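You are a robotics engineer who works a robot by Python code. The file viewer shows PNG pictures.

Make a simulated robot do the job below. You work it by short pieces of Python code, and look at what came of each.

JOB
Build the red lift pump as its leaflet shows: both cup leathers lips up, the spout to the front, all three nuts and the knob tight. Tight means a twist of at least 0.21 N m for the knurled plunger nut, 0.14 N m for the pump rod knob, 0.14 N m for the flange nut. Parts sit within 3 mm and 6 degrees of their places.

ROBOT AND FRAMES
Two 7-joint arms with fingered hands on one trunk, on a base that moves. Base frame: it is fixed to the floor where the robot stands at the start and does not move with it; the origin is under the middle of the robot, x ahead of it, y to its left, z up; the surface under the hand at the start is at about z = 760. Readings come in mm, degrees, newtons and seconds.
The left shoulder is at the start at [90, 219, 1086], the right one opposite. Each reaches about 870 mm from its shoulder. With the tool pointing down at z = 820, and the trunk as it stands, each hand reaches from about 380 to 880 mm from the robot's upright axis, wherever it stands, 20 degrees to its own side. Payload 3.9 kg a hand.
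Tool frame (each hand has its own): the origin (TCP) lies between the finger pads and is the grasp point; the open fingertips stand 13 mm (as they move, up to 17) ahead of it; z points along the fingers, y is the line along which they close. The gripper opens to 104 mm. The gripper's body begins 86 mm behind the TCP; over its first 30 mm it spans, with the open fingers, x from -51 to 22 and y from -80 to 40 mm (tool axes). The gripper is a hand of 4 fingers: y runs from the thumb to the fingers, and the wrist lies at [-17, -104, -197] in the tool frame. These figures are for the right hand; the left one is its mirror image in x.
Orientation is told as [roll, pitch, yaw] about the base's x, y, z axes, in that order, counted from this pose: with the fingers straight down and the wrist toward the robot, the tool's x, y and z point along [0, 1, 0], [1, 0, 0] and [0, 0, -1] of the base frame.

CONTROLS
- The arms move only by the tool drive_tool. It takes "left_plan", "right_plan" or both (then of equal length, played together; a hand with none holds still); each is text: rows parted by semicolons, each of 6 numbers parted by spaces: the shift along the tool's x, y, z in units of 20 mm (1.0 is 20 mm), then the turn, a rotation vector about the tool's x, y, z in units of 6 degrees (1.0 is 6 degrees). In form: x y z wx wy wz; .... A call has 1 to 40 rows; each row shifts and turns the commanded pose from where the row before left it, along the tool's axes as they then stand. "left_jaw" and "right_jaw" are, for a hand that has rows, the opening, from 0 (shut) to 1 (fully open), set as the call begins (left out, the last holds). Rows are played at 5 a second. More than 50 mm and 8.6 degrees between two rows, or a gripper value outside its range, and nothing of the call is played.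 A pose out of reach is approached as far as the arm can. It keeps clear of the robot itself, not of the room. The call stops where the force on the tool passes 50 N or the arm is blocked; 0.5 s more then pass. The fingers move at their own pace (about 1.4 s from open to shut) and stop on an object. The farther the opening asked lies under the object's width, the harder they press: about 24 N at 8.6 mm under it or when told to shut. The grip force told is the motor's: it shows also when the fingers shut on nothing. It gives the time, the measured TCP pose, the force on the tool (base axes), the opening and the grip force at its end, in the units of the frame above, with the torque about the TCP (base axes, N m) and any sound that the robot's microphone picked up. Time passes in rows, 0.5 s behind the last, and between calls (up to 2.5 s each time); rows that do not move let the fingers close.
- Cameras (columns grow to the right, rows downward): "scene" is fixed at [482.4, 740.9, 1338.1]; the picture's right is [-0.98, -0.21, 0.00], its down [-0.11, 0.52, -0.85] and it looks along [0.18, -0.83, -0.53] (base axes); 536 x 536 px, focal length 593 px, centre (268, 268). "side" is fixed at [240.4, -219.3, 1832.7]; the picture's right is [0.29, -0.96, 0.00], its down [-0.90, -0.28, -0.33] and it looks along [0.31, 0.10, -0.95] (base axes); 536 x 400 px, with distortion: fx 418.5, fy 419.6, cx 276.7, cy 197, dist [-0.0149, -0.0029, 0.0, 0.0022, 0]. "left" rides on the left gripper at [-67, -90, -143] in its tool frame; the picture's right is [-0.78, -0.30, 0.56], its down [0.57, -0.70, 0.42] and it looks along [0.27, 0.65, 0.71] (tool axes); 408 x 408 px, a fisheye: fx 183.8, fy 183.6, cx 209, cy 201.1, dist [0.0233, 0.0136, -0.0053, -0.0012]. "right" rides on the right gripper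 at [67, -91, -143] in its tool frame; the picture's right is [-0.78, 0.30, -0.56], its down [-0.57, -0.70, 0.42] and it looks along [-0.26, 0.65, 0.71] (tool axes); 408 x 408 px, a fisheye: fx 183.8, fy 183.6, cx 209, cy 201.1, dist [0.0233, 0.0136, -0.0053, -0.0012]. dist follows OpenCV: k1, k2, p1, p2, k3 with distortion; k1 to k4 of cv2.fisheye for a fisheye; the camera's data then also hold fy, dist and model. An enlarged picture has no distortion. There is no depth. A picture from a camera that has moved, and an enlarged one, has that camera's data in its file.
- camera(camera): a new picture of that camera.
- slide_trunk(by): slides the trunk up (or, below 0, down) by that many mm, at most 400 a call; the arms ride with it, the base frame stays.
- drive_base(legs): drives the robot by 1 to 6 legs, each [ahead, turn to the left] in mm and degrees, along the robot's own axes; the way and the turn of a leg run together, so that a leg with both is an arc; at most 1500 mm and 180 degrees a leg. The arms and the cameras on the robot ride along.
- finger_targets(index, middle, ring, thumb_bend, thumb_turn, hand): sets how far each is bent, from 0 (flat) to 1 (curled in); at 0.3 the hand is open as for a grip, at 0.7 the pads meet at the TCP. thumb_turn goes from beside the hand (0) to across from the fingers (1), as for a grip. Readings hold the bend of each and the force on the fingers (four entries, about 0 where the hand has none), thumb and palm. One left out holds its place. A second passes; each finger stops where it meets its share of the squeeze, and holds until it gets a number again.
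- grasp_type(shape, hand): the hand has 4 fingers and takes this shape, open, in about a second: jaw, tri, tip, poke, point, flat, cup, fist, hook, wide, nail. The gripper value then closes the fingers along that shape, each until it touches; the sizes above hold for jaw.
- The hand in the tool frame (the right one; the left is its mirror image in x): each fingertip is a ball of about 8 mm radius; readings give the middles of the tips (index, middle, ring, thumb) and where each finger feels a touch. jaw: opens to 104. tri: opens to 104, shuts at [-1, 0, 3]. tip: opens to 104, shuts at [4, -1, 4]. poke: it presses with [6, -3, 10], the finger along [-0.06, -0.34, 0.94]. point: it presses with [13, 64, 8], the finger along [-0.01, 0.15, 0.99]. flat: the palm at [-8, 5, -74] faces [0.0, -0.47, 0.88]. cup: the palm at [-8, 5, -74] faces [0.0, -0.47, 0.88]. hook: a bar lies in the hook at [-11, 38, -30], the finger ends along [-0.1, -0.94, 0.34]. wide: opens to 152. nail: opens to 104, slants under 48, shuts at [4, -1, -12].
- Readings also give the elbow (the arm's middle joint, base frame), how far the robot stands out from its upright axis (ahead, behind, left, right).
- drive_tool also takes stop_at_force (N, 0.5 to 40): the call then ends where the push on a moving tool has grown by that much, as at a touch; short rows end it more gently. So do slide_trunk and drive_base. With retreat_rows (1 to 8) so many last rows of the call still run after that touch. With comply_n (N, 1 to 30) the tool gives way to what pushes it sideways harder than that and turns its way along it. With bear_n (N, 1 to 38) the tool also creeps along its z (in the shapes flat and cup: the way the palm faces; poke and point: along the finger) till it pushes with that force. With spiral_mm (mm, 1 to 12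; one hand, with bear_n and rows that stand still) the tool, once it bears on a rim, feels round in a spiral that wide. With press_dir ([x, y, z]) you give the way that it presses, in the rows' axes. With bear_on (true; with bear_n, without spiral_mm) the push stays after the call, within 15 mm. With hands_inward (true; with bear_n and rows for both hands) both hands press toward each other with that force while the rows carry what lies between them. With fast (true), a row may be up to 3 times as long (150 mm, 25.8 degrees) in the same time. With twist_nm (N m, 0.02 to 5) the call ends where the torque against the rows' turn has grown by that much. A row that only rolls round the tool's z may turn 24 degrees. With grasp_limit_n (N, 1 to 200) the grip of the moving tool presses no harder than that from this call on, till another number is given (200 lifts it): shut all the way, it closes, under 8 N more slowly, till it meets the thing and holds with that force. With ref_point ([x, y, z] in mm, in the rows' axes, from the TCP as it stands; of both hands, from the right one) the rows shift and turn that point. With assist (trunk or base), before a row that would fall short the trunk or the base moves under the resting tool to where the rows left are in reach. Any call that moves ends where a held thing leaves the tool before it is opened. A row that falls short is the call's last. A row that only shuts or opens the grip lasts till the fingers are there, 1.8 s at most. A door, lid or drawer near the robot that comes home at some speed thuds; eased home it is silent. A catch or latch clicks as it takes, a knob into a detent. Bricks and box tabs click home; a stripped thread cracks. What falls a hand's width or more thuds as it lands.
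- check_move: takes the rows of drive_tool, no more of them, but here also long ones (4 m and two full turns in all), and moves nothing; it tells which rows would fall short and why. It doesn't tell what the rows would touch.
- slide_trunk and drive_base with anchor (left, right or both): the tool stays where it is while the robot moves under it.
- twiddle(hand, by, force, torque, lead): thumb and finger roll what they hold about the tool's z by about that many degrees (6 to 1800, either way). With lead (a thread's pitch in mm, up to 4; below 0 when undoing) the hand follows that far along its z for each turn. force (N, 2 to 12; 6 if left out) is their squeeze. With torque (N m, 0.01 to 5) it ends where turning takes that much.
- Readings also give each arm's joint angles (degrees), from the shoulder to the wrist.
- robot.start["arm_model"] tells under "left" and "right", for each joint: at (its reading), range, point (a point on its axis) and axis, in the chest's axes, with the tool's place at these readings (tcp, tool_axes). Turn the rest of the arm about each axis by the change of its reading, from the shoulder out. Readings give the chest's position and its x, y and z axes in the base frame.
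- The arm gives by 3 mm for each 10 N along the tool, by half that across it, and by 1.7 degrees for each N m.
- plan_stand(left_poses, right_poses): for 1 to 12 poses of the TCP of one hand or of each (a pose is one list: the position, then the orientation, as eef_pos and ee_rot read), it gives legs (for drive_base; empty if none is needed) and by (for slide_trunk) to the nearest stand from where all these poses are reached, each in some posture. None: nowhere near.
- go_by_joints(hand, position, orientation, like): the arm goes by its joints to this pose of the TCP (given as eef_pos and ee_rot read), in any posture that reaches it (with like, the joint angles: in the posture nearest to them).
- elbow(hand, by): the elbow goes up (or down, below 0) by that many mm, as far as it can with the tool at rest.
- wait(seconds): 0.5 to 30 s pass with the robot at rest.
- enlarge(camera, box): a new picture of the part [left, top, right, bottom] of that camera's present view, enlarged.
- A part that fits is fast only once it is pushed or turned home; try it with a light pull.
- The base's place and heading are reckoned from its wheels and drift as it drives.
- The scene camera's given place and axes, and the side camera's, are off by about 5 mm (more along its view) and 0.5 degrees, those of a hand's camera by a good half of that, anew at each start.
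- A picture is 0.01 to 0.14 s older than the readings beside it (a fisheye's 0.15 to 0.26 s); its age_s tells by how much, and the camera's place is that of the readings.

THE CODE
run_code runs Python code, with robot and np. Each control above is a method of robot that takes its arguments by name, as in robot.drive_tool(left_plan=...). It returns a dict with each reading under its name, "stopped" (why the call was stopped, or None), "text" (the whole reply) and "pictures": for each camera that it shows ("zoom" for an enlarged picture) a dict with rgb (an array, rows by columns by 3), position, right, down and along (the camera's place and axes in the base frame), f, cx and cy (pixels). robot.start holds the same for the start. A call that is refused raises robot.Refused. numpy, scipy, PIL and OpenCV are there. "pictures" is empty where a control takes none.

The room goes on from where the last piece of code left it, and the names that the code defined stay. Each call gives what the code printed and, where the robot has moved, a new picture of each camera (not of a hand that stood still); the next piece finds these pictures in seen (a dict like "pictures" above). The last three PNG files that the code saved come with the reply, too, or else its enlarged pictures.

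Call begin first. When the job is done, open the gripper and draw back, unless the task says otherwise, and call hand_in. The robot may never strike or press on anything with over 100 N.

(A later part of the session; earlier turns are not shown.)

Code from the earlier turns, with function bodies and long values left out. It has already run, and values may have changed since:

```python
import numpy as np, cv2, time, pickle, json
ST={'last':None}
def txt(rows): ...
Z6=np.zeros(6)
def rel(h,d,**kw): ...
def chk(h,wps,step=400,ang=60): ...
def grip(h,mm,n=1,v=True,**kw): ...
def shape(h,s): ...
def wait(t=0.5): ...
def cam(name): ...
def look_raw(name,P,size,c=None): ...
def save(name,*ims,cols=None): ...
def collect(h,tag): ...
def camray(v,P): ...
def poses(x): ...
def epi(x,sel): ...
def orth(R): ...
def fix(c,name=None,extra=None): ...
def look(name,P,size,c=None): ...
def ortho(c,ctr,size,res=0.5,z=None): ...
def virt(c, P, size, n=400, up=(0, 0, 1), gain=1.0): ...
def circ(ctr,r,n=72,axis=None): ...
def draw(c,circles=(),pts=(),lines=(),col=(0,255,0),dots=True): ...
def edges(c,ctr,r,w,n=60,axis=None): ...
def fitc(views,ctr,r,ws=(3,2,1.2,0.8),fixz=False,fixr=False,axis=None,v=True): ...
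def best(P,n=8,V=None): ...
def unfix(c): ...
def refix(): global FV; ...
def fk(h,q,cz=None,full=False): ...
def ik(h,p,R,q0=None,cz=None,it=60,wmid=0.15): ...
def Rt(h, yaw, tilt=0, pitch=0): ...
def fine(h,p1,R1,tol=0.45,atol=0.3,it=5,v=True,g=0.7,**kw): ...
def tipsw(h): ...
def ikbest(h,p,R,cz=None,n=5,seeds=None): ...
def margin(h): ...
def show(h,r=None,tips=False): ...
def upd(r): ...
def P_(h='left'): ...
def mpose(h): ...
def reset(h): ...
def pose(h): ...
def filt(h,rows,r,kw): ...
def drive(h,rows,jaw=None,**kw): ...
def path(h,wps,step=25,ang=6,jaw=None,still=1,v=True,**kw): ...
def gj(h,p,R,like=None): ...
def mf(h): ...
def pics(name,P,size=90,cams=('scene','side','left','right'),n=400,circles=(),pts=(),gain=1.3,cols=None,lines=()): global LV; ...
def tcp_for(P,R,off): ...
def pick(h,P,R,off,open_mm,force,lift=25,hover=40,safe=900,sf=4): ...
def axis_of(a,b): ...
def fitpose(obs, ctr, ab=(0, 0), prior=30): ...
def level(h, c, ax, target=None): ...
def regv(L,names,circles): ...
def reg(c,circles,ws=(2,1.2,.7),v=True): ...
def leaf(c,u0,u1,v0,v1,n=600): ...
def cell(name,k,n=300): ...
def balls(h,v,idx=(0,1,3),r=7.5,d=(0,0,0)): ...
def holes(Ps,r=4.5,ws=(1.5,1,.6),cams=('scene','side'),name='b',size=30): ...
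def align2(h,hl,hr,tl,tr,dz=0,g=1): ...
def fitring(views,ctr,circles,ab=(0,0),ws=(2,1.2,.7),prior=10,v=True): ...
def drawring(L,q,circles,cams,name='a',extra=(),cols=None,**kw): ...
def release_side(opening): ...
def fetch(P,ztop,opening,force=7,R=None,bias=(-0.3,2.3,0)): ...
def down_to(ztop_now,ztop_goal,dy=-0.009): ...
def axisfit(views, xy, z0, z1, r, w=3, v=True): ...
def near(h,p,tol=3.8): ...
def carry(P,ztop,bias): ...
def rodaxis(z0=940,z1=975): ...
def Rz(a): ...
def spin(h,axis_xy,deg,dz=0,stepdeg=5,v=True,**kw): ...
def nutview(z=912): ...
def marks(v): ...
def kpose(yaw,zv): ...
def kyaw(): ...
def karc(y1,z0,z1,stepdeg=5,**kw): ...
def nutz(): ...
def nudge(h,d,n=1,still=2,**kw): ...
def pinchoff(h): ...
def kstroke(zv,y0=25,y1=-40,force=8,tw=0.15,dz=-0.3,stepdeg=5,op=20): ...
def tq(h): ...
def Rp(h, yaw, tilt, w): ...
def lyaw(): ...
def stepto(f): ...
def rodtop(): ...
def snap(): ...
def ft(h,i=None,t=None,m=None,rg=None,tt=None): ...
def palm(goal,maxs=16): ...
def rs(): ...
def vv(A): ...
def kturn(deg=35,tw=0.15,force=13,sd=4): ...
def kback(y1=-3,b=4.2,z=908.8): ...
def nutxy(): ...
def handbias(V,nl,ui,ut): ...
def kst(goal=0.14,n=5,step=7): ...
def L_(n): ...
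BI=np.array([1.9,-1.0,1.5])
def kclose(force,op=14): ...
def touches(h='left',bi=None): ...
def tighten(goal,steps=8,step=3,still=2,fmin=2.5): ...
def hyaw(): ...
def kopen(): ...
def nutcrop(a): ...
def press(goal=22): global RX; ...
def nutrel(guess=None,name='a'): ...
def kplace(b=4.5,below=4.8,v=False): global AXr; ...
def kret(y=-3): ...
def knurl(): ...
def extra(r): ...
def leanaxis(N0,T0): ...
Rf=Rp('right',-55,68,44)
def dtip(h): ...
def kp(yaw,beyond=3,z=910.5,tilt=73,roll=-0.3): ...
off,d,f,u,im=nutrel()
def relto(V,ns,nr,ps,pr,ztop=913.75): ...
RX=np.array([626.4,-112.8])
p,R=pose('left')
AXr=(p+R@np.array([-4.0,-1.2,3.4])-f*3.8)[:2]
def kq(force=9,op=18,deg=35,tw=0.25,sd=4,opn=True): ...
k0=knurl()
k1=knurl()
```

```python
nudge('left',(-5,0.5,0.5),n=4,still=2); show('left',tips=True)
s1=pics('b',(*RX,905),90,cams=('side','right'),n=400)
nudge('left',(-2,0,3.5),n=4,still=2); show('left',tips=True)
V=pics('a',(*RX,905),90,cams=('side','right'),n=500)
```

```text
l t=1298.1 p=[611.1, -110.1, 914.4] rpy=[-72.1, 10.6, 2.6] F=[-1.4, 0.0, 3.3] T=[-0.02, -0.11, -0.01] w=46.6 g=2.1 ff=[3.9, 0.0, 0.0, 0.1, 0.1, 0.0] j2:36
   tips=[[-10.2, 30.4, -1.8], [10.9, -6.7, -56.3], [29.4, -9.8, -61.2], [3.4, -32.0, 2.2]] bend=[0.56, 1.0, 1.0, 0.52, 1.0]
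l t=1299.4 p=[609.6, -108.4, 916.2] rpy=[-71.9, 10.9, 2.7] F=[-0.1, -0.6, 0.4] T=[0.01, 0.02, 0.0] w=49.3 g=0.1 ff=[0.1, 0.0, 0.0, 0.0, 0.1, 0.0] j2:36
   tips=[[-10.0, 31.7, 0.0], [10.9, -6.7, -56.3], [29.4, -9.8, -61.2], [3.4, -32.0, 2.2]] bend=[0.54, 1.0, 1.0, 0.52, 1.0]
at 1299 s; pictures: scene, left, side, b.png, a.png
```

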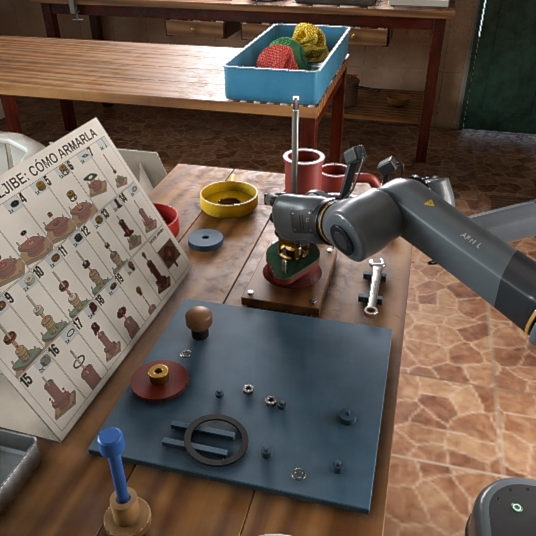

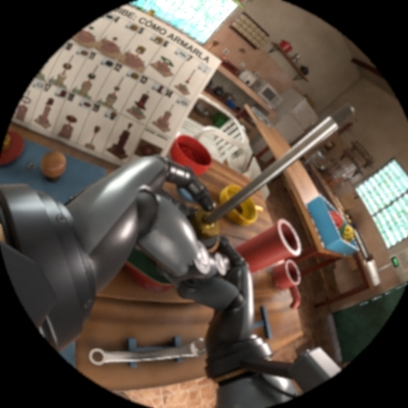

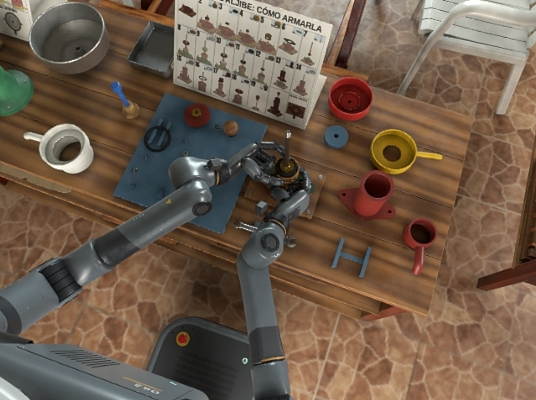

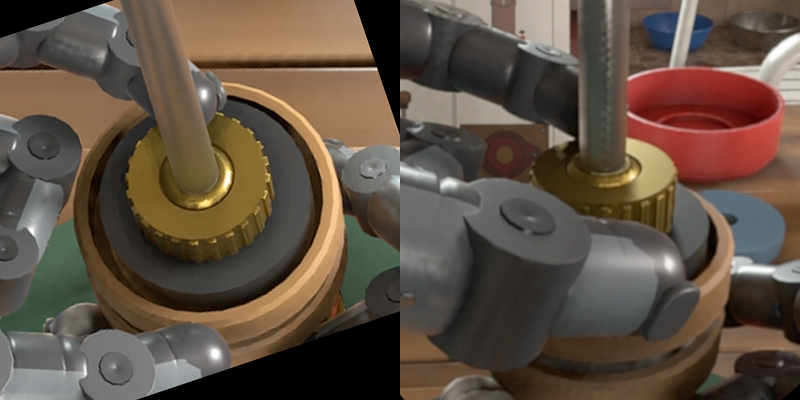

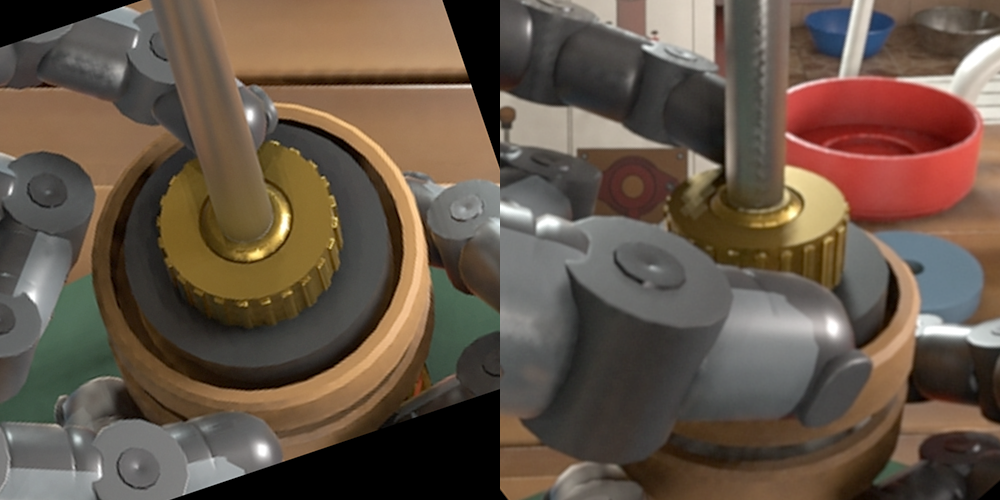

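```python
reset('left'); p,R=pose('left'); zl=R[:,2].copy(); zl[2]=0; zl/=np.linalg.norm(zl)
path('left',[(p+[4,0,5],R),(p-zl*40+[12,0,10],R),(p-zl*150+[0,0,20],R)],step=8,v=False)
path('left',[((560,230,920),R)],step=25,v=False)
shape('left','tip'); grip('left',45,v=False); ft('left',0.55,0.555,1,1,1); show('left',tips=True)
RX=np.array([627,-112.5]); RX=rodaxis(925,950); rodaxis(1020,1055); print(nutz()[0])
s=look('scene',(*RX,937.5),70); save('b',nutcrop(L_(2381)),nutcrop(s['rgb']))
V=pics('a',(*RX,858),110,cams=('scene','side'),n=660)
```

```text
l t=1311.0 p=[561.7, 230.5, 919.9] rpy=[-71.9, 10.9, 2.7] F=[0.0, 0.3, -0.3] T=[0.01, 0.02, -0.01] w=41.0 g=0.1 ff=[0.0, 0.0, 0.1, 0.1, 0.0, 0.0] j4:44
   tips=[[-9.4, 26.6, 3.7], [11.6, -6.0, -55.1], [30.0, -9.5, -61.7], [-0.3, -28.2, 3.0]] bend=[0.55, 0.99, 1.0, 0.55, 1.0]
axis [ 627.94 -113.28] [-0.8  1. ]
axis [ 627.95 -113.64] [0.05 0.35]
901.8
at 1311 s; pictures: scene, left, side, b.png, a.png
```

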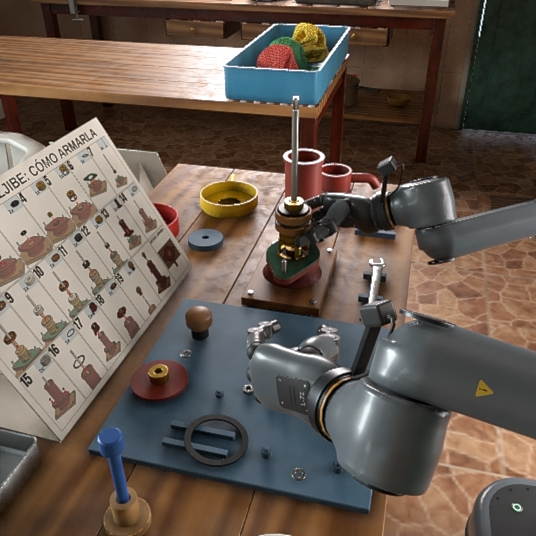

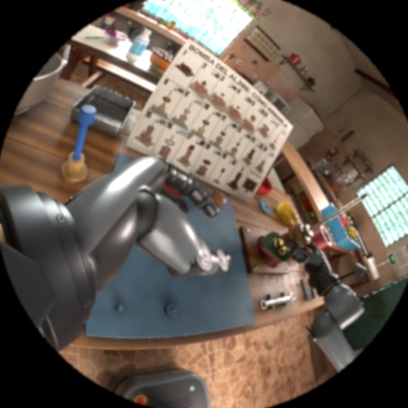

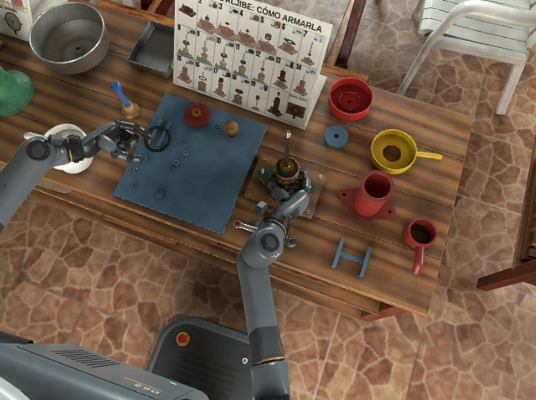

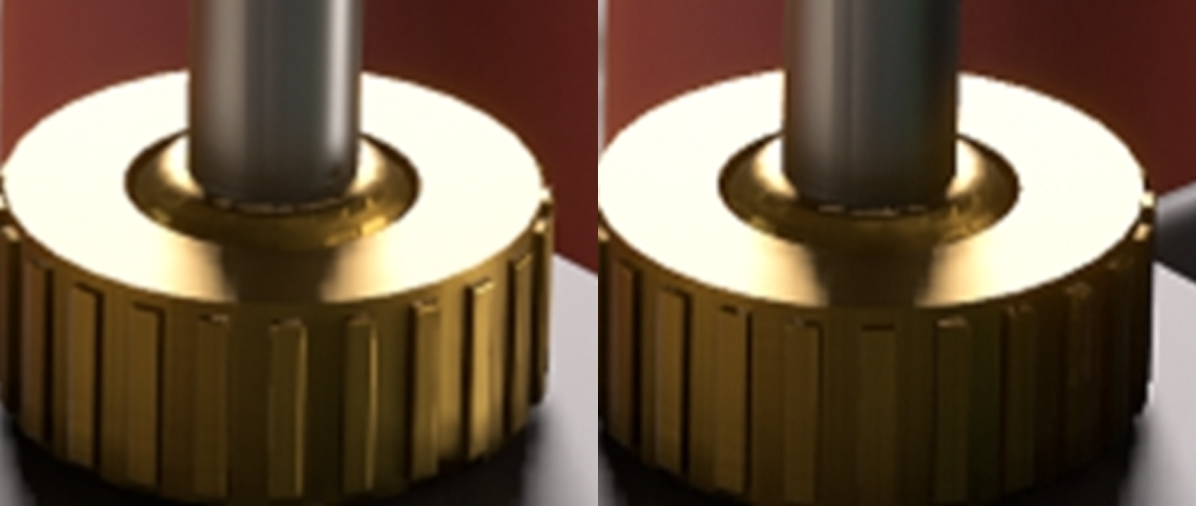

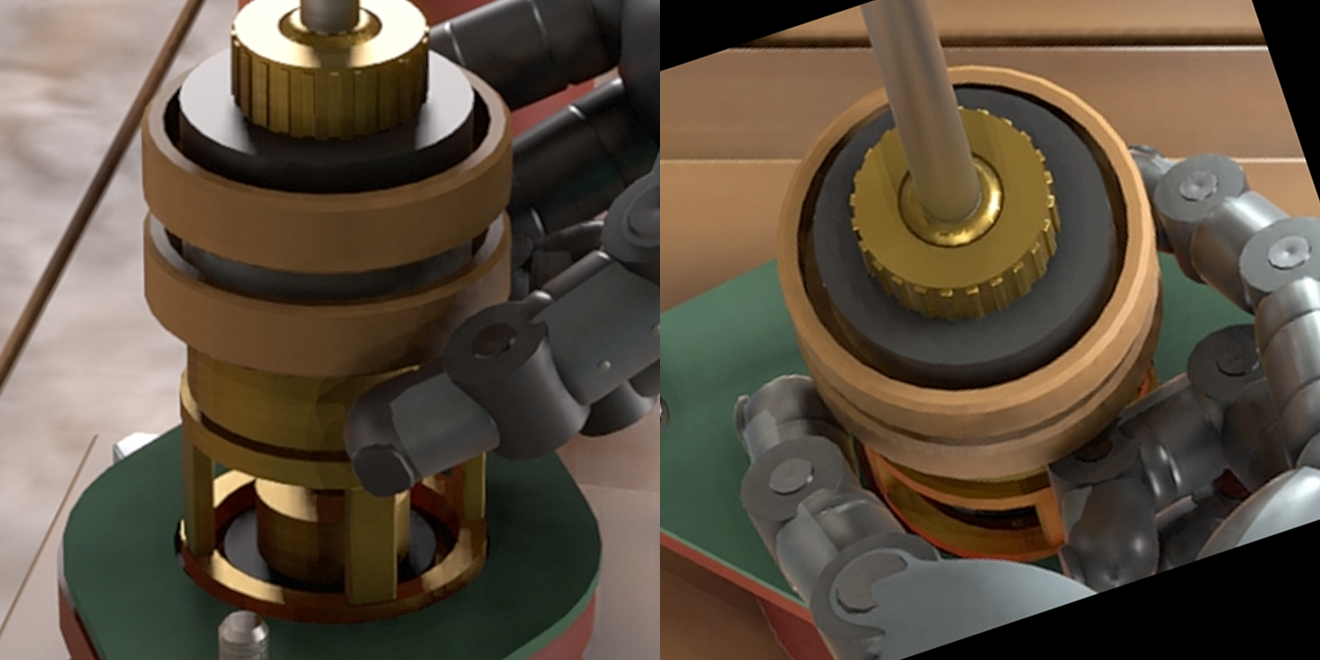

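```python
show('right'); show('left')
```

```text
r t=1311.0 p=[626.3, -113.1, 852.0] rpy=[67.1, 7.4, -59.8] F=[0.2, -0.2, -0.6] T=[0.0, 0.0, -0.02] w=52.6 g=0.1 ff=[0.1, 0.0, 0.1, 0.1, 0.0, 0.0] j7:21
l t=1311.0 p=[561.7, 230.5, 919.9] rpy=[-71.9, 10.9, 2.7] F=[0.0, 0.3, -0.3] T=[0.01, 0.02, -0.01] w=41.0 g=0.1 ff=[0.0, 0.0, 0.1, 0.1, 0.0, 0.0] j4:44
at 1311 s; pictures: none, as the robot has not moved
```

```python
print(pinchoff('right'), dtip('right'))
print(rodaxis())
V=pics('a',(*RX,880),size=130,cams=('scene','side','right'),n=420)
```

```text
(2.5, array([856.9, 857.4])) 69.0
axis [ 627.96 -113.38] [-0.   0.1]
[ 627.96 -113.38]
at 1311 s; pictures: a.png
```

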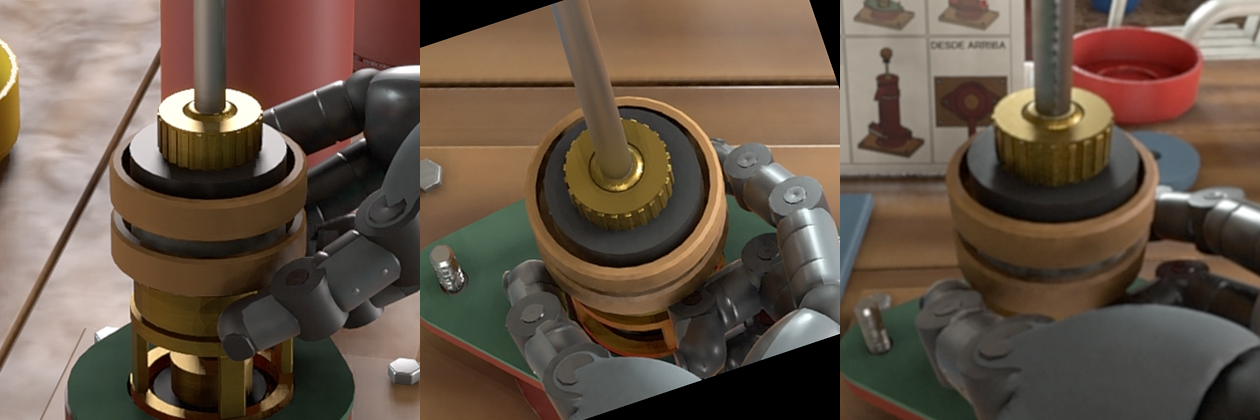

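```python
nudge('right',(0,0,0.8),n=1,still=2)
r=grip('right',35,n=4,grasp_limit_n=11)
print(dtip('right'),pinchoff('right'),r['right_finger forces'])
touches('right')
print(rodaxis())
V=pics('a',(*RX,870),size=110,cams=('scene','side','right'),n=420)
```

```text
r t=1314.7 p=[626.3, -111.9, 853.0] rpy=[67.0, 7.6, -59.8] F=[0.0, 0.2, -0.5] T=[0.0, 0.02, -0.04] w=42.4 g=11.1 ff=[9.8, 0.0, 0.2, 0.1, 10.1, 0.0] j7:22
   tips=[[8.7, 29.7, 4.1], [-10.7, -1.5, -56.5], [-30.5, -5.2, -62.9], [-2.2, -28.0, 3.0]] bend=[0.54, 1.0, 1.0, 0.54, 1.0]
58.7 (3.1, array([856.6, 854.6])) [9.8, 0.0, 0.2, 0.1, 10.1, 0.0]
  finger 0 touch r 26.9 z 861.1 | tip r 31.0 z 856.9
  finger 3 touch r 25.0 z 858.2 | tip r 28.5 z 855.0
axis [ 627.68 -112.62] [ 0.15 -0.7 ]
[ 627.68 -112.62]
at 1315 s; pictures: scene, right, side, a.png
```

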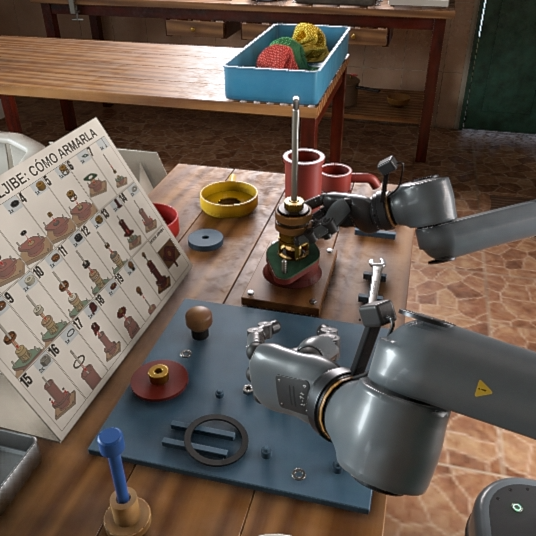

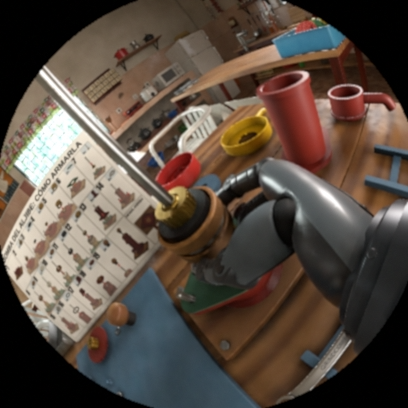

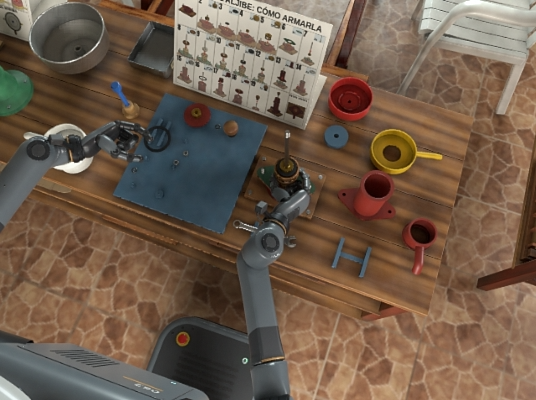

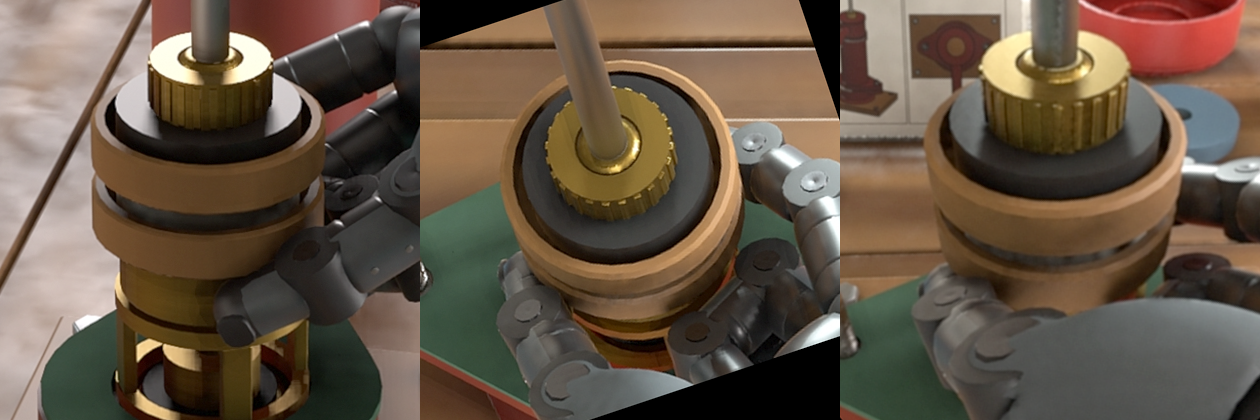

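```python
RX=np.array([627.6,-112.1])
gj('left',*kp(-3,-170,950),like=[20,40,-28,101,68,-36,60])
path('left',[kp(-3,-55,922),kp(-3,-25,917)],step=20,still=2)
print(dtip('left'),pinchoff('left'),ST['last']['left_joints'] if 'left_joints' in ST['last'] else [k for k in ST['last'] if k.startswith('left')])
V=pics('a',(*RX,905),size=110,cams=('scene','side','left'),n=420)
```

```text
l t=1316.0 p=[629.8, 64.0, 944.8] rpy=[-72.2, 11.0, 2.5] F=[-0.1, 0.2, 0.6] T=[0.01, 0.04, -0.01] w=41.2 g=0.3 ff=[0.0, 0.0, 0.1, 0.0, 0.1, 0.1] j4:45
   q [19.9, 37.2, -26.5, 99.2, 74.7, -34.8, 53.9] elbow [198.5, 379.2, 1014.1]
l t=1318.6 p=[626.5, -81.0, 911.5] rpy=[-71.7, 10.8, 2.9] F=[-0.3, -0.6, -0.2] T=[-0.05, 0.02, 0.03] w=41.2 g=0.0 ff=[0.1, 0.0, 0.0, 0.0, 0.0, 0.1] j2:40
55.6 (26.2, array([914.5, 916.5])) ['left_eef_pos', 'left_ee_rot', 'left_contact_force', 'left_torque', 'left_gripper_width', 'left_finger_force', 'left_shape', 'left_bend', 'left_finger forces', 'left_fingertips', 'left_joint angles', 'left_elbow', 'left_mean force', "left joints allow a turn about the tool's z of", 'left hand out of reach, approached as far as the arm can', 'left_touch']
at 1319 s; pictures: scene, left, side, a.png
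```

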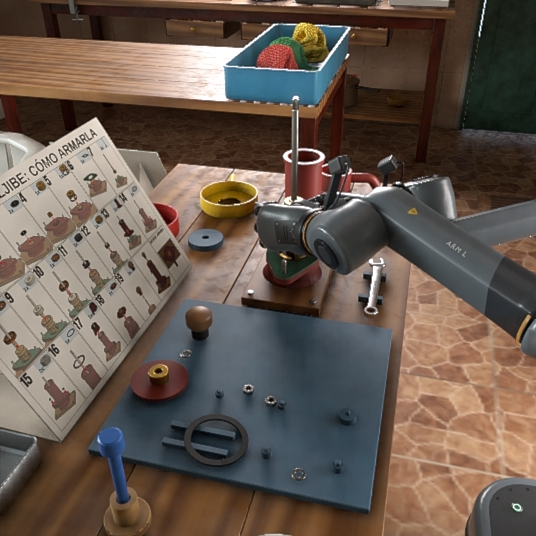

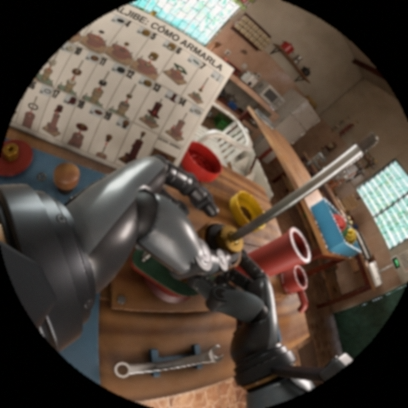

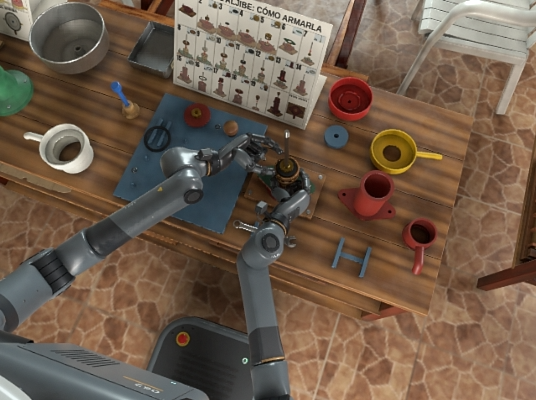

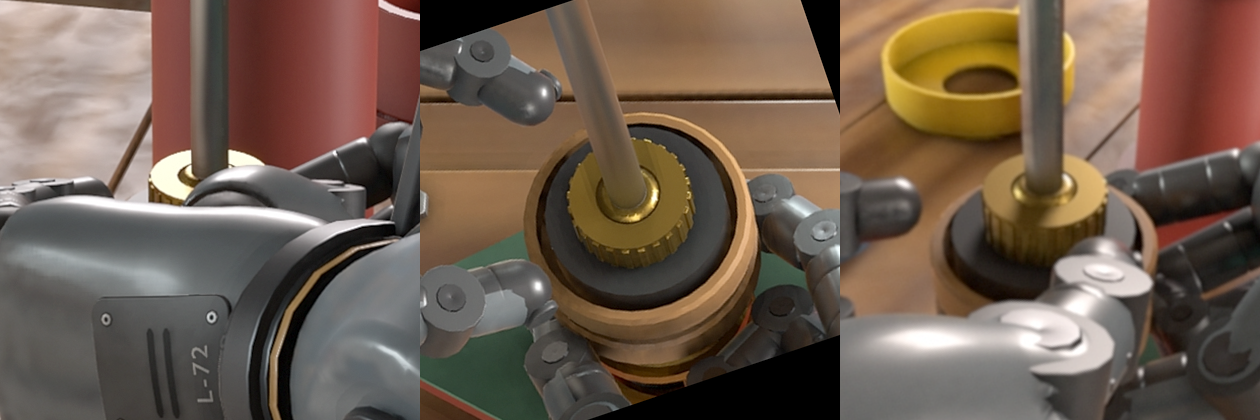

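```python
path('left',[kp(-3,-10,915),kp(-3,4.5,913)],step=10,still=2)
print(dtip('left'),pinchoff('left'))
off,d,f,u,im=nutrel()
V=pics('a',(*RX,905),size=90,cams=('side','right'),n=450)
save('b',[im])
```

```text
l t=1320.3 p=[626.0, -110.5, 908.3] rpy=[-71.7, 10.8, 2.9] F=[0.6, -0.6, 0.2] T=[-0.03, 0.0, 0.04] w=41.2 g=0.0 ff=[0.0, 0.0, 0.0, 0.0, 0.0, 0.1] j2:35
55.6 (-3.4, array([911., 913.]))
nut in readings [ 623.9 -103.5  919.3] | pinch: beyond 11.4 lateral 2.0 below top 8.0
Traceback (most recent call last):
  File "code216", line 5, in <module>
    save('b',[im])
    ~~~~^^^^^^^^^^
ValueError: could not broadcast input array from shape (450,450,3) into shape (1,450,3)
at 1320 s; pictures: scene, left, side, a.png
```

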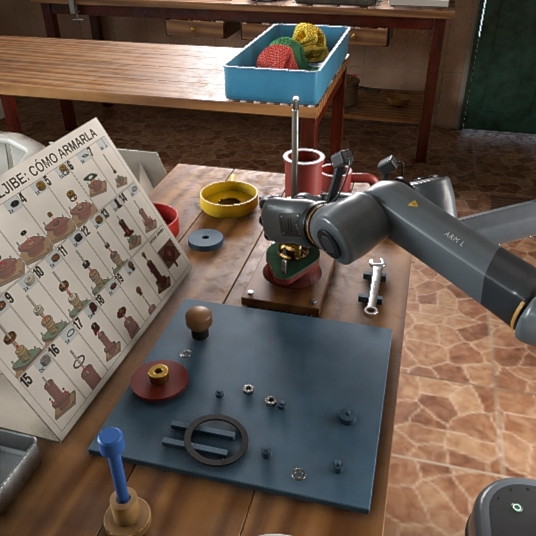

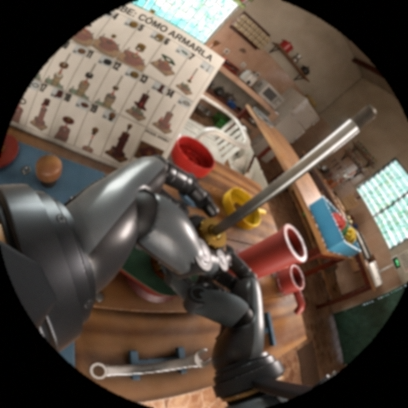

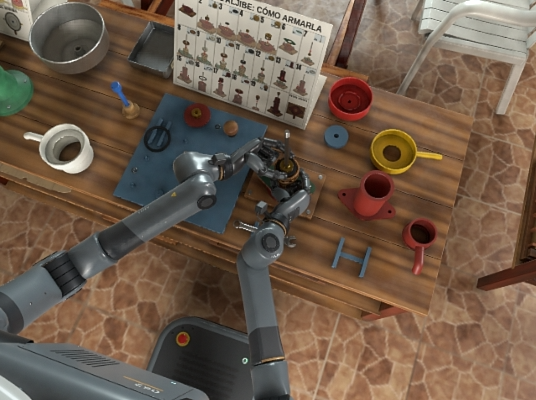

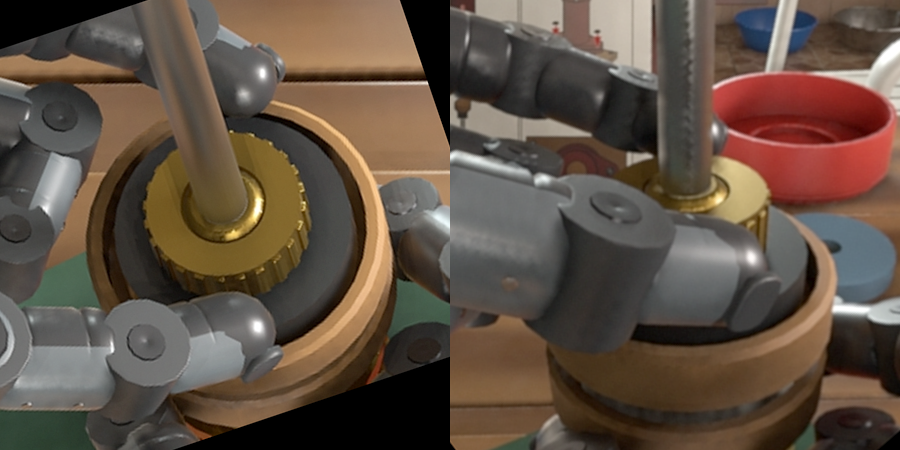

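```python
def ov(name='a',size=80,cams=('side','right'),ztop=913.75):
    ims=[]
    for c in cams:
        v=virt(look(c,(*RX,908),size),(*RX,908),size,520,gain=1.4)
        ims.append(draw(v,balls('left',v,(0,3),r=7.3,d=BI)+[(np.r_[RX,ztop],16),(np.r_[RX,901.5],24)]))
    save(name,*ims)
ov()
print(tipsw('left')[[0,3]]+BI)
```

```text
[[ 655.86 -116.91  912.48]
 [ 600.34 -116.12  914.5 ]]
at 1320 s; pictures: a.png
```

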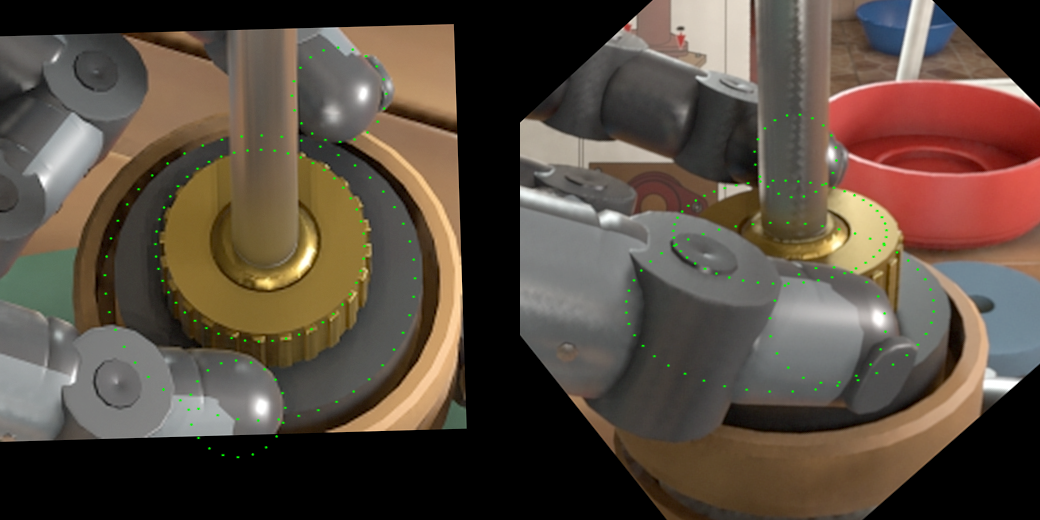

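```python
path('left',[kp(-3,4.5,910.7)],still=2)
def st(h='left'):
    r=ST['last']; print(f"yaw={hyaw():.0f} d={dtip(h)} g={r[h+'_finger_force']} ff={r[h+'_finger forces']} bend={r[h+'_bend']} F={r[h+'_contact_force']} T={tq(h)} {pinchoff(h)} | R d={dtip('right')} {r['right_finger forces'][0::4]} FR={r['right_contact_force']} TR={r['right_torque'][2]} {margin(h)} {r['stopped']}")
drive('left',[Z6],grasp_limit_n=30)
ft('left',0.60,0.60,1,1); st()
ft('left',0.615,0.615,1,1); st()
touches('left')
ov()
```

```text
l t=1321.4 p=[626.4, -109.9, 906.0] rpy=[-71.7, 10.8, 2.9] F=[-0.9, -0.1, -0.4] T=[-0.01, 0.0, 0.02] w=41.2 g=0.1 ff=[0.0, 0.0, 0.0, 0.1, 0.0, 0.1] j2:35
yaw=-3 d=43.0 g=0.6 ff=[0.4, 0.0, 0.1, 0.1, 1.3, 0.0] bend=[0.59, 1.0, 1.0, 0.59, 1.0] F=[-1.7, -0.2, 0.3] T=0.04 (-2.9, array([908.9, 908. ])) | R d=54.5 [7.2, 6.6] FR=[0.5, 0.5, -0.1] TR=0.02 j2:35 None
yaw=-3 d=47.0 g=0.0 ff=[0.0, 0.1, 0.0, 0.1, 0.0, 0.0] bend=[0.58, 1.0, 1.0, 0.51, 1.0] F=[0.9, -0.3, -0.9] T=-0.009 (-2.1, array([908.7, 911.6])) | R d=54.0 [4.2, 3.3] FR=[-0.9, -1.1, 0.0] TR=0.02 j2:35 None
  finger 0 touch r 17.5 z 910.0 | tip r 24.3 z 910.1
  finger 3 touch r 14.7 z 910.1 | tip r 22.8 z 913.0
at 1325 s; pictures: scene, left, side, a.png
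```

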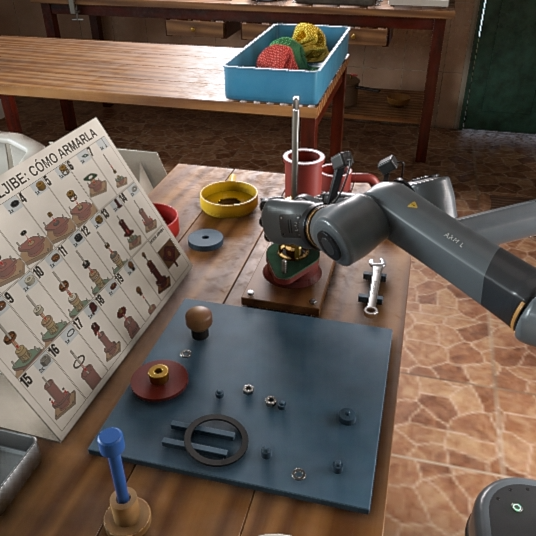

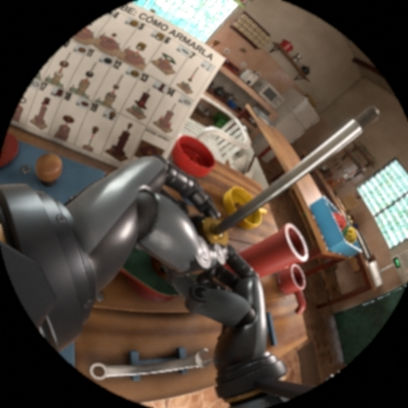

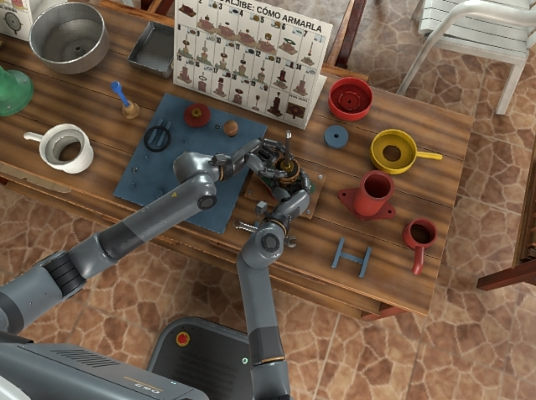

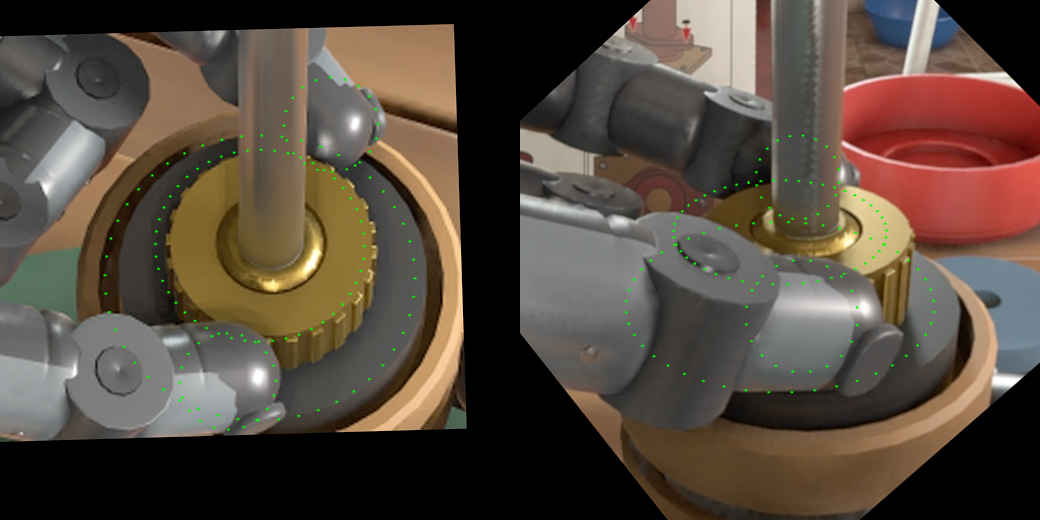

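```python
wait(1); st(); touches('left'); touches('right'); print(pinchoff('right'), ST['last']['right_fingertips'], ST['last']['left_fingertips'])
print(ST['last']['text'] if 'text' in ST['last'] else '')
```

```text
yaw=-3 d=37.6 g=2.6 ff=[2.7, 0.1, 0.0, 0.0, 2.3, 0.0] bend=[0.63, 1.0, 1.0, 0.63, 1.0] F=[0.3, 1.8, 0.5] T=0.03 (-2.9, array([909.8, 907. ])) | R d=53.8 [3.4, 2.8] FR=[-0.1, -0.6, 0.7] TR=-0.02 j2:35 None
  finger 0 touch r 18.1 z 912.4 | tip r 20.9 z 912.5
  finger 3 touch r 12.7 z 909.3 | tip r 16.9 z 909.7
  finger 0 touch r 27.7 z 859.5 | tip r 29.0 z 857.5
  finger 3 touch r 22.1 z 860.3 | tip r 25.5 z 856.5
(3.1, array([857., 856.])) [[8.7, 26.5, 4.1], [-10.3, -3.1, -49.5], [-29.4, -6.8, -58.3], [-0.4, -26.5, 3.0]] [[-8.9, 17.1, 4.4], [10.5, -6.7, -55.6], [29.5, -10.3, -61.6], [2.1, -18.8, 2.1]]
clock: 1325.6
left_eef_pos: [627.7, -109.4, 907.3]
left_ee_rot: [-71.7, 10.8, 2.9]
left_contact_force: [0.3, 1.8, 0.5]
left_mean force: [0.06, 0.83, 1.05]
left_torque: [-0.01, 0.0, 0.03]
left_gripper_width: 21.9
left_finger_force: 2.6
left_shape: fingers
left_bend: [0.63, 1.0, 1.0, 0.63, 1.0]
left_finger forces: [2.7, 0.1, 0.0, 0.0, 2.3, 0.0]
left_fingertips: [[-8.9, 17.1, 4.4], [10.5, -6.7, -55.6], [29.5, -10.3, -61.6], [2.1, -18.8, 2.1]]
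left_touch: [[-8.1, 14.4, 4.2], -, -, [1.4, -14.6, 2.9]]
left_joint angles: [24.7, 12.3, -36.6, 85.8, 42.6, -29.5, 68.6]
left_elbow: [219.6, 256.6, 976.6]
right_eef_pos: [625.9, -112.2, 853.1]
right_ee_rot: [67.1, 7.5, -59.7]
right_contact_force: [-0.1, -0.6, 0.7]
right_mean force: [-0.03, -0.68, 0.3]
right_torque: [-0.01, 0.02, -0.02]
right_gripper_width: 39.3
right_finger_force: 6.9
right_shape: tip
right_bend: [0.55, 0.96, 0.98, 0.56, 1.0]
right_finger forces: [3.4, 0.0, 0.1, 0.1, 2.8, 0.1]
right_fingertips: [[8.7, 26.5, 4.1], [-10.3, -3.1, -49.5], [-29.4, -6.8, -58.3], [-0.4, -26.5, 3.0]]
right_touch: [[9.7, 25.4, 1.6], -, -, [2.2, -23.7, -1.5]]
right_joint angles: [0.2, 9.1, -28.6, 88.5, -51.4, -37.7, 150.5]
right_elbow: [97.4, -255.5, 938.9]
trunk travel left (down, up): [-678.0, 262.0]
robot x, y, heading: [-0.8, -0.3, -0.2]
stands out: [675.0, 235.0, 331.0, 324.0]
chest position: [-0.1, -0.6, 1224.8]
chest axes: [[1.0, -0.0014, -0.0004], [0.0014, 1.0, -0.0001], [0.0004, 0.0001, 1.0]]
stops so far: 2, the hardest at 79 N
at 1326 s; pictures: scene, left, side
```

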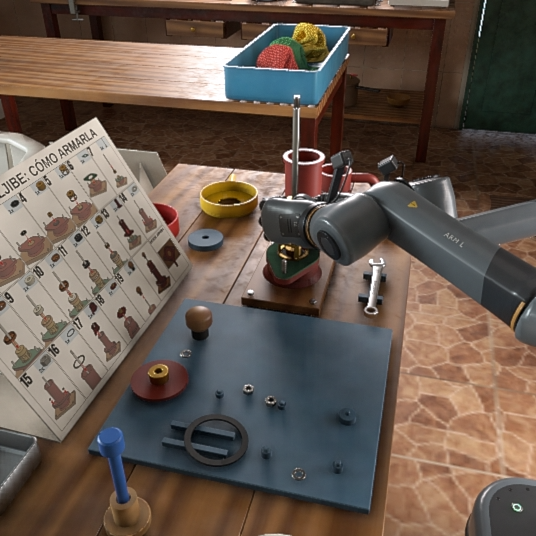

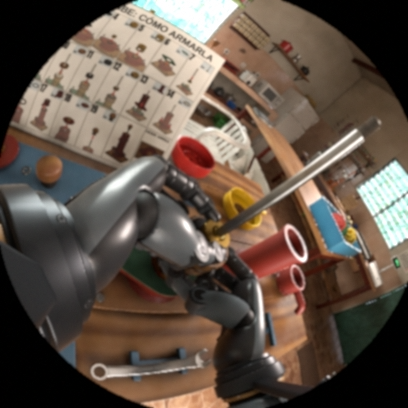

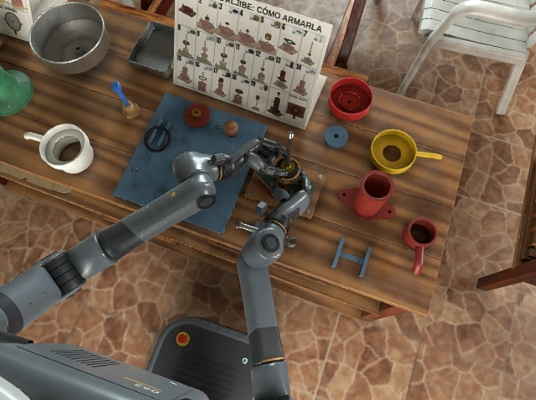

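```python
ft('left',0.55,0.555,1,1); wait(0.6)
path('left',[kp(-3,-10,914),kp(-3,-55,922)],step=15,still=1)
print(Rt('right',0,90,0).round(2), Rt('right',-55,90,0).round(2), Rf.round(2))
print(rodaxis())
```

```text
l t=1329.6 p=[628.2, -52.6, 917.8] rpy=[-71.6, 10.7, 2.8] F=[-0.9, 0.4, 0.7] T=[0.0, 0.02, -0.01] w=41.2 g=0.0 ff=[0.0, 0.0, 0.0, 0.0, 0.0, 0.1] j2:45
[[ 0.  1.  0.]
 [ 0.  0.  1.]
 [ 1.  0. -0.]] [[ 0.    0.57  0.82]
 [ 0.   -0.82  0.57]
 [ 1.    0.   -0.  ]] [[ 0.39  0.5   0.77]
 [ 0.09 -0.86  0.51]
 [ 0.92 -0.13 -0.38]]
axis [ 627.49 -114.16] [0.45 1.95]
[ 627.49 -114.16]
at 1330 s; pictures: scene, left, side, 2839_zoom.png, 2841_zoom.png
```

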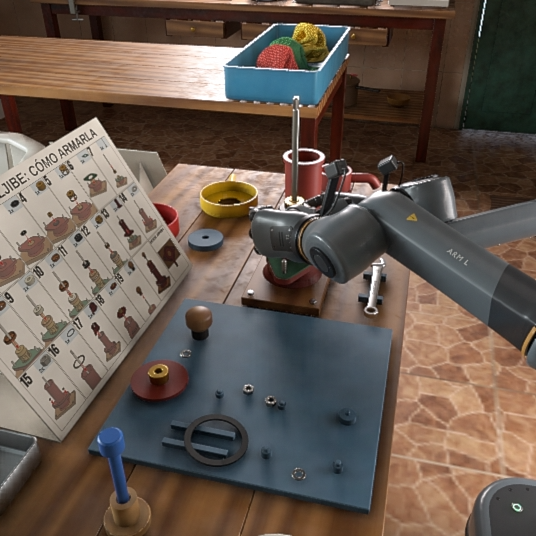

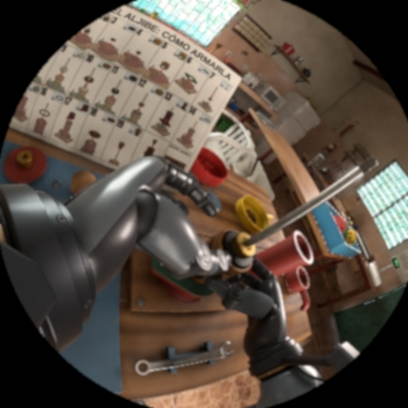

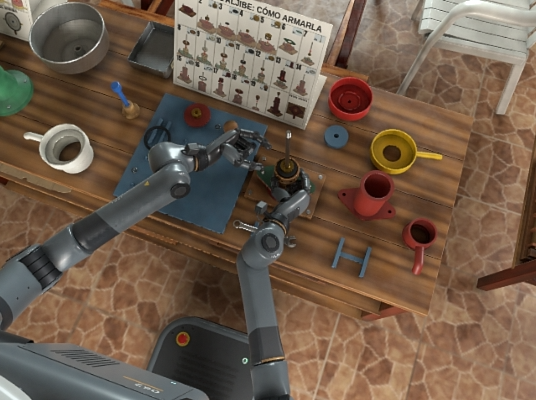

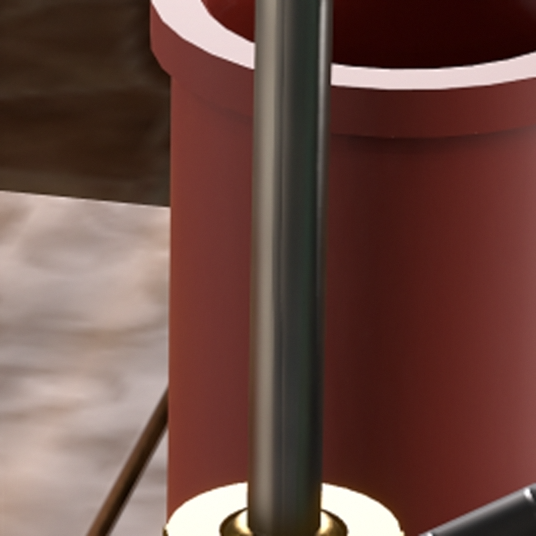

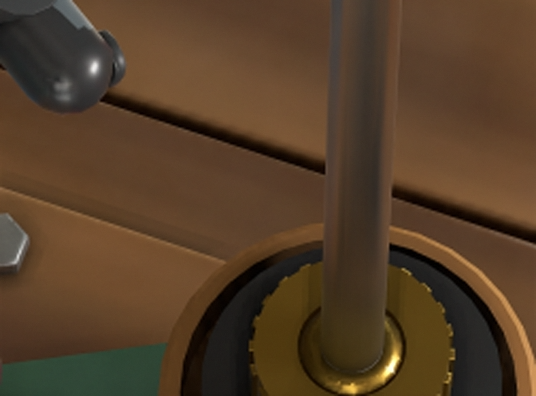

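```python
path('left',[kp(-3,-120,975)],step=25,still=1)
st()
V=pics('a',(*RX,862),size=100,cams=('scene','side','right'),n=450)
qr=ST['last']['right_joint angles']
for yaw in (-75,-65,-55,-45,-35):
    R=Rt('right',yaw,90,0)
    q,e,m,el=ik('right',np.r_[RX,985],R,qr)
    print('R',yaw,np.round(q),round(e,1),round(m),np.round(el))
ql=[20,40,-28,101,68,-36,60]
for tilt in (73,82,90):
    for yaw in (5,-3,-18,-33):
        q,e,m,el=ik('left',*kp(yaw,4,911,tilt),ql)
        print('L',tilt,yaw,np.round(q),round(e,1),round(m),np.round(el))
```

```text
l t=1331.1 p=[627.7, 13.3, 970.8] rpy=[-72.2, 10.6, 2.5] F=[-0.5, 0.0, 0.3] T=[-0.03, -0.02, 0.0] w=41.2 g=0.0 ff=[0.1, 0.0, 0.0, 0.0, 0.0, 0.0] j4:42
yaw=-3 d=55.4 g=0.0 ff=[0.1, 0.0, 0.0, 0.0, 0.0, 0.0] bend=[0.55, 1.0, 1.0, 0.55, 1.0] F=[-0.5, 0.0, 0.3] T=0.038 (121.4, array([972.4, 974.9])) | R d=54.4 [5.4, 5.6] FR=[-0.4, -0.7, -0.7] TR=0.02 j4:42 None
R -75 [  2.   2. -27.  89. -88. -49. 170.] 36.6 2 [ 108. -219.  936.]
R -65 [ -2.   2. -22.  93. -88. -33. 170.] 34.3 2 [  87. -223.  934.]
R -55 [ -5.  -0. -15.  95. -89. -15. 170.] 30.1 2 [  75. -216.  934.]
R -45 [ -5.  -6. -14. 100. -29.  -7. 112.] 0.0 17 [  71. -187.  936.]
R -35 [ -2.  11. -19. 102.  -8.  -7. 108.] 0.0 34 [  89. -271.  938.]
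L 73 5 [ 21.  10. -38.  87.  21. -27.  87.] 0.0 33 [200. 243. 963.]
L 73 -3 [ 27.  16. -42.  86.  42. -26.  75.] 0.0 39 [231. 271. 984.]
L 73 -18 [ 37.  19. -39.  76.  83. -35.  39.] 0.0 42 [ 275.  276. 1018.]
L 73 -33 [ 46.  11. -29.  55.  96. -56.  14.] 0.0 34 [ 310.  229. 1047.]
L 82 5 [ 20.   9. -37.  85.  32. -18.  81.] 0.0 32 [195. 243. 961.]
L 82 -3 [ 28.  18. -42.  83.  60. -17.  65.] 0.0 41 [233. 278. 986.]
L 82 -18 [ 34.  14. -31.  70.  93. -39.  26.] 0.0 37 [ 266.  255. 1005.]
L 82 -33 [ 48.   6. -19.  43. 100. -62.   7.] 0.0 29 [ 315.  205. 1053.]
L 90 5 [ 21.  11. -39.  82.  49.  -9.  72.] 0.0 34 [201. 252. 964.]
L 90 -3 [ 27.  16. -38.  80.  88. -17.  40.] 0.0 39 [232. 271. 984.]
L 90 -18 [ 33.   8. -22.  63.  99. -45.  17.] 0.0 31 [260. 231. 998.]
L 90 -33 [ 57.  -1.   4.  21.  90. -71.  -4.] 1.5 19 [ 335.  171. 1089.]
at 1331 s; pictures: scene, left, side, a.png
```

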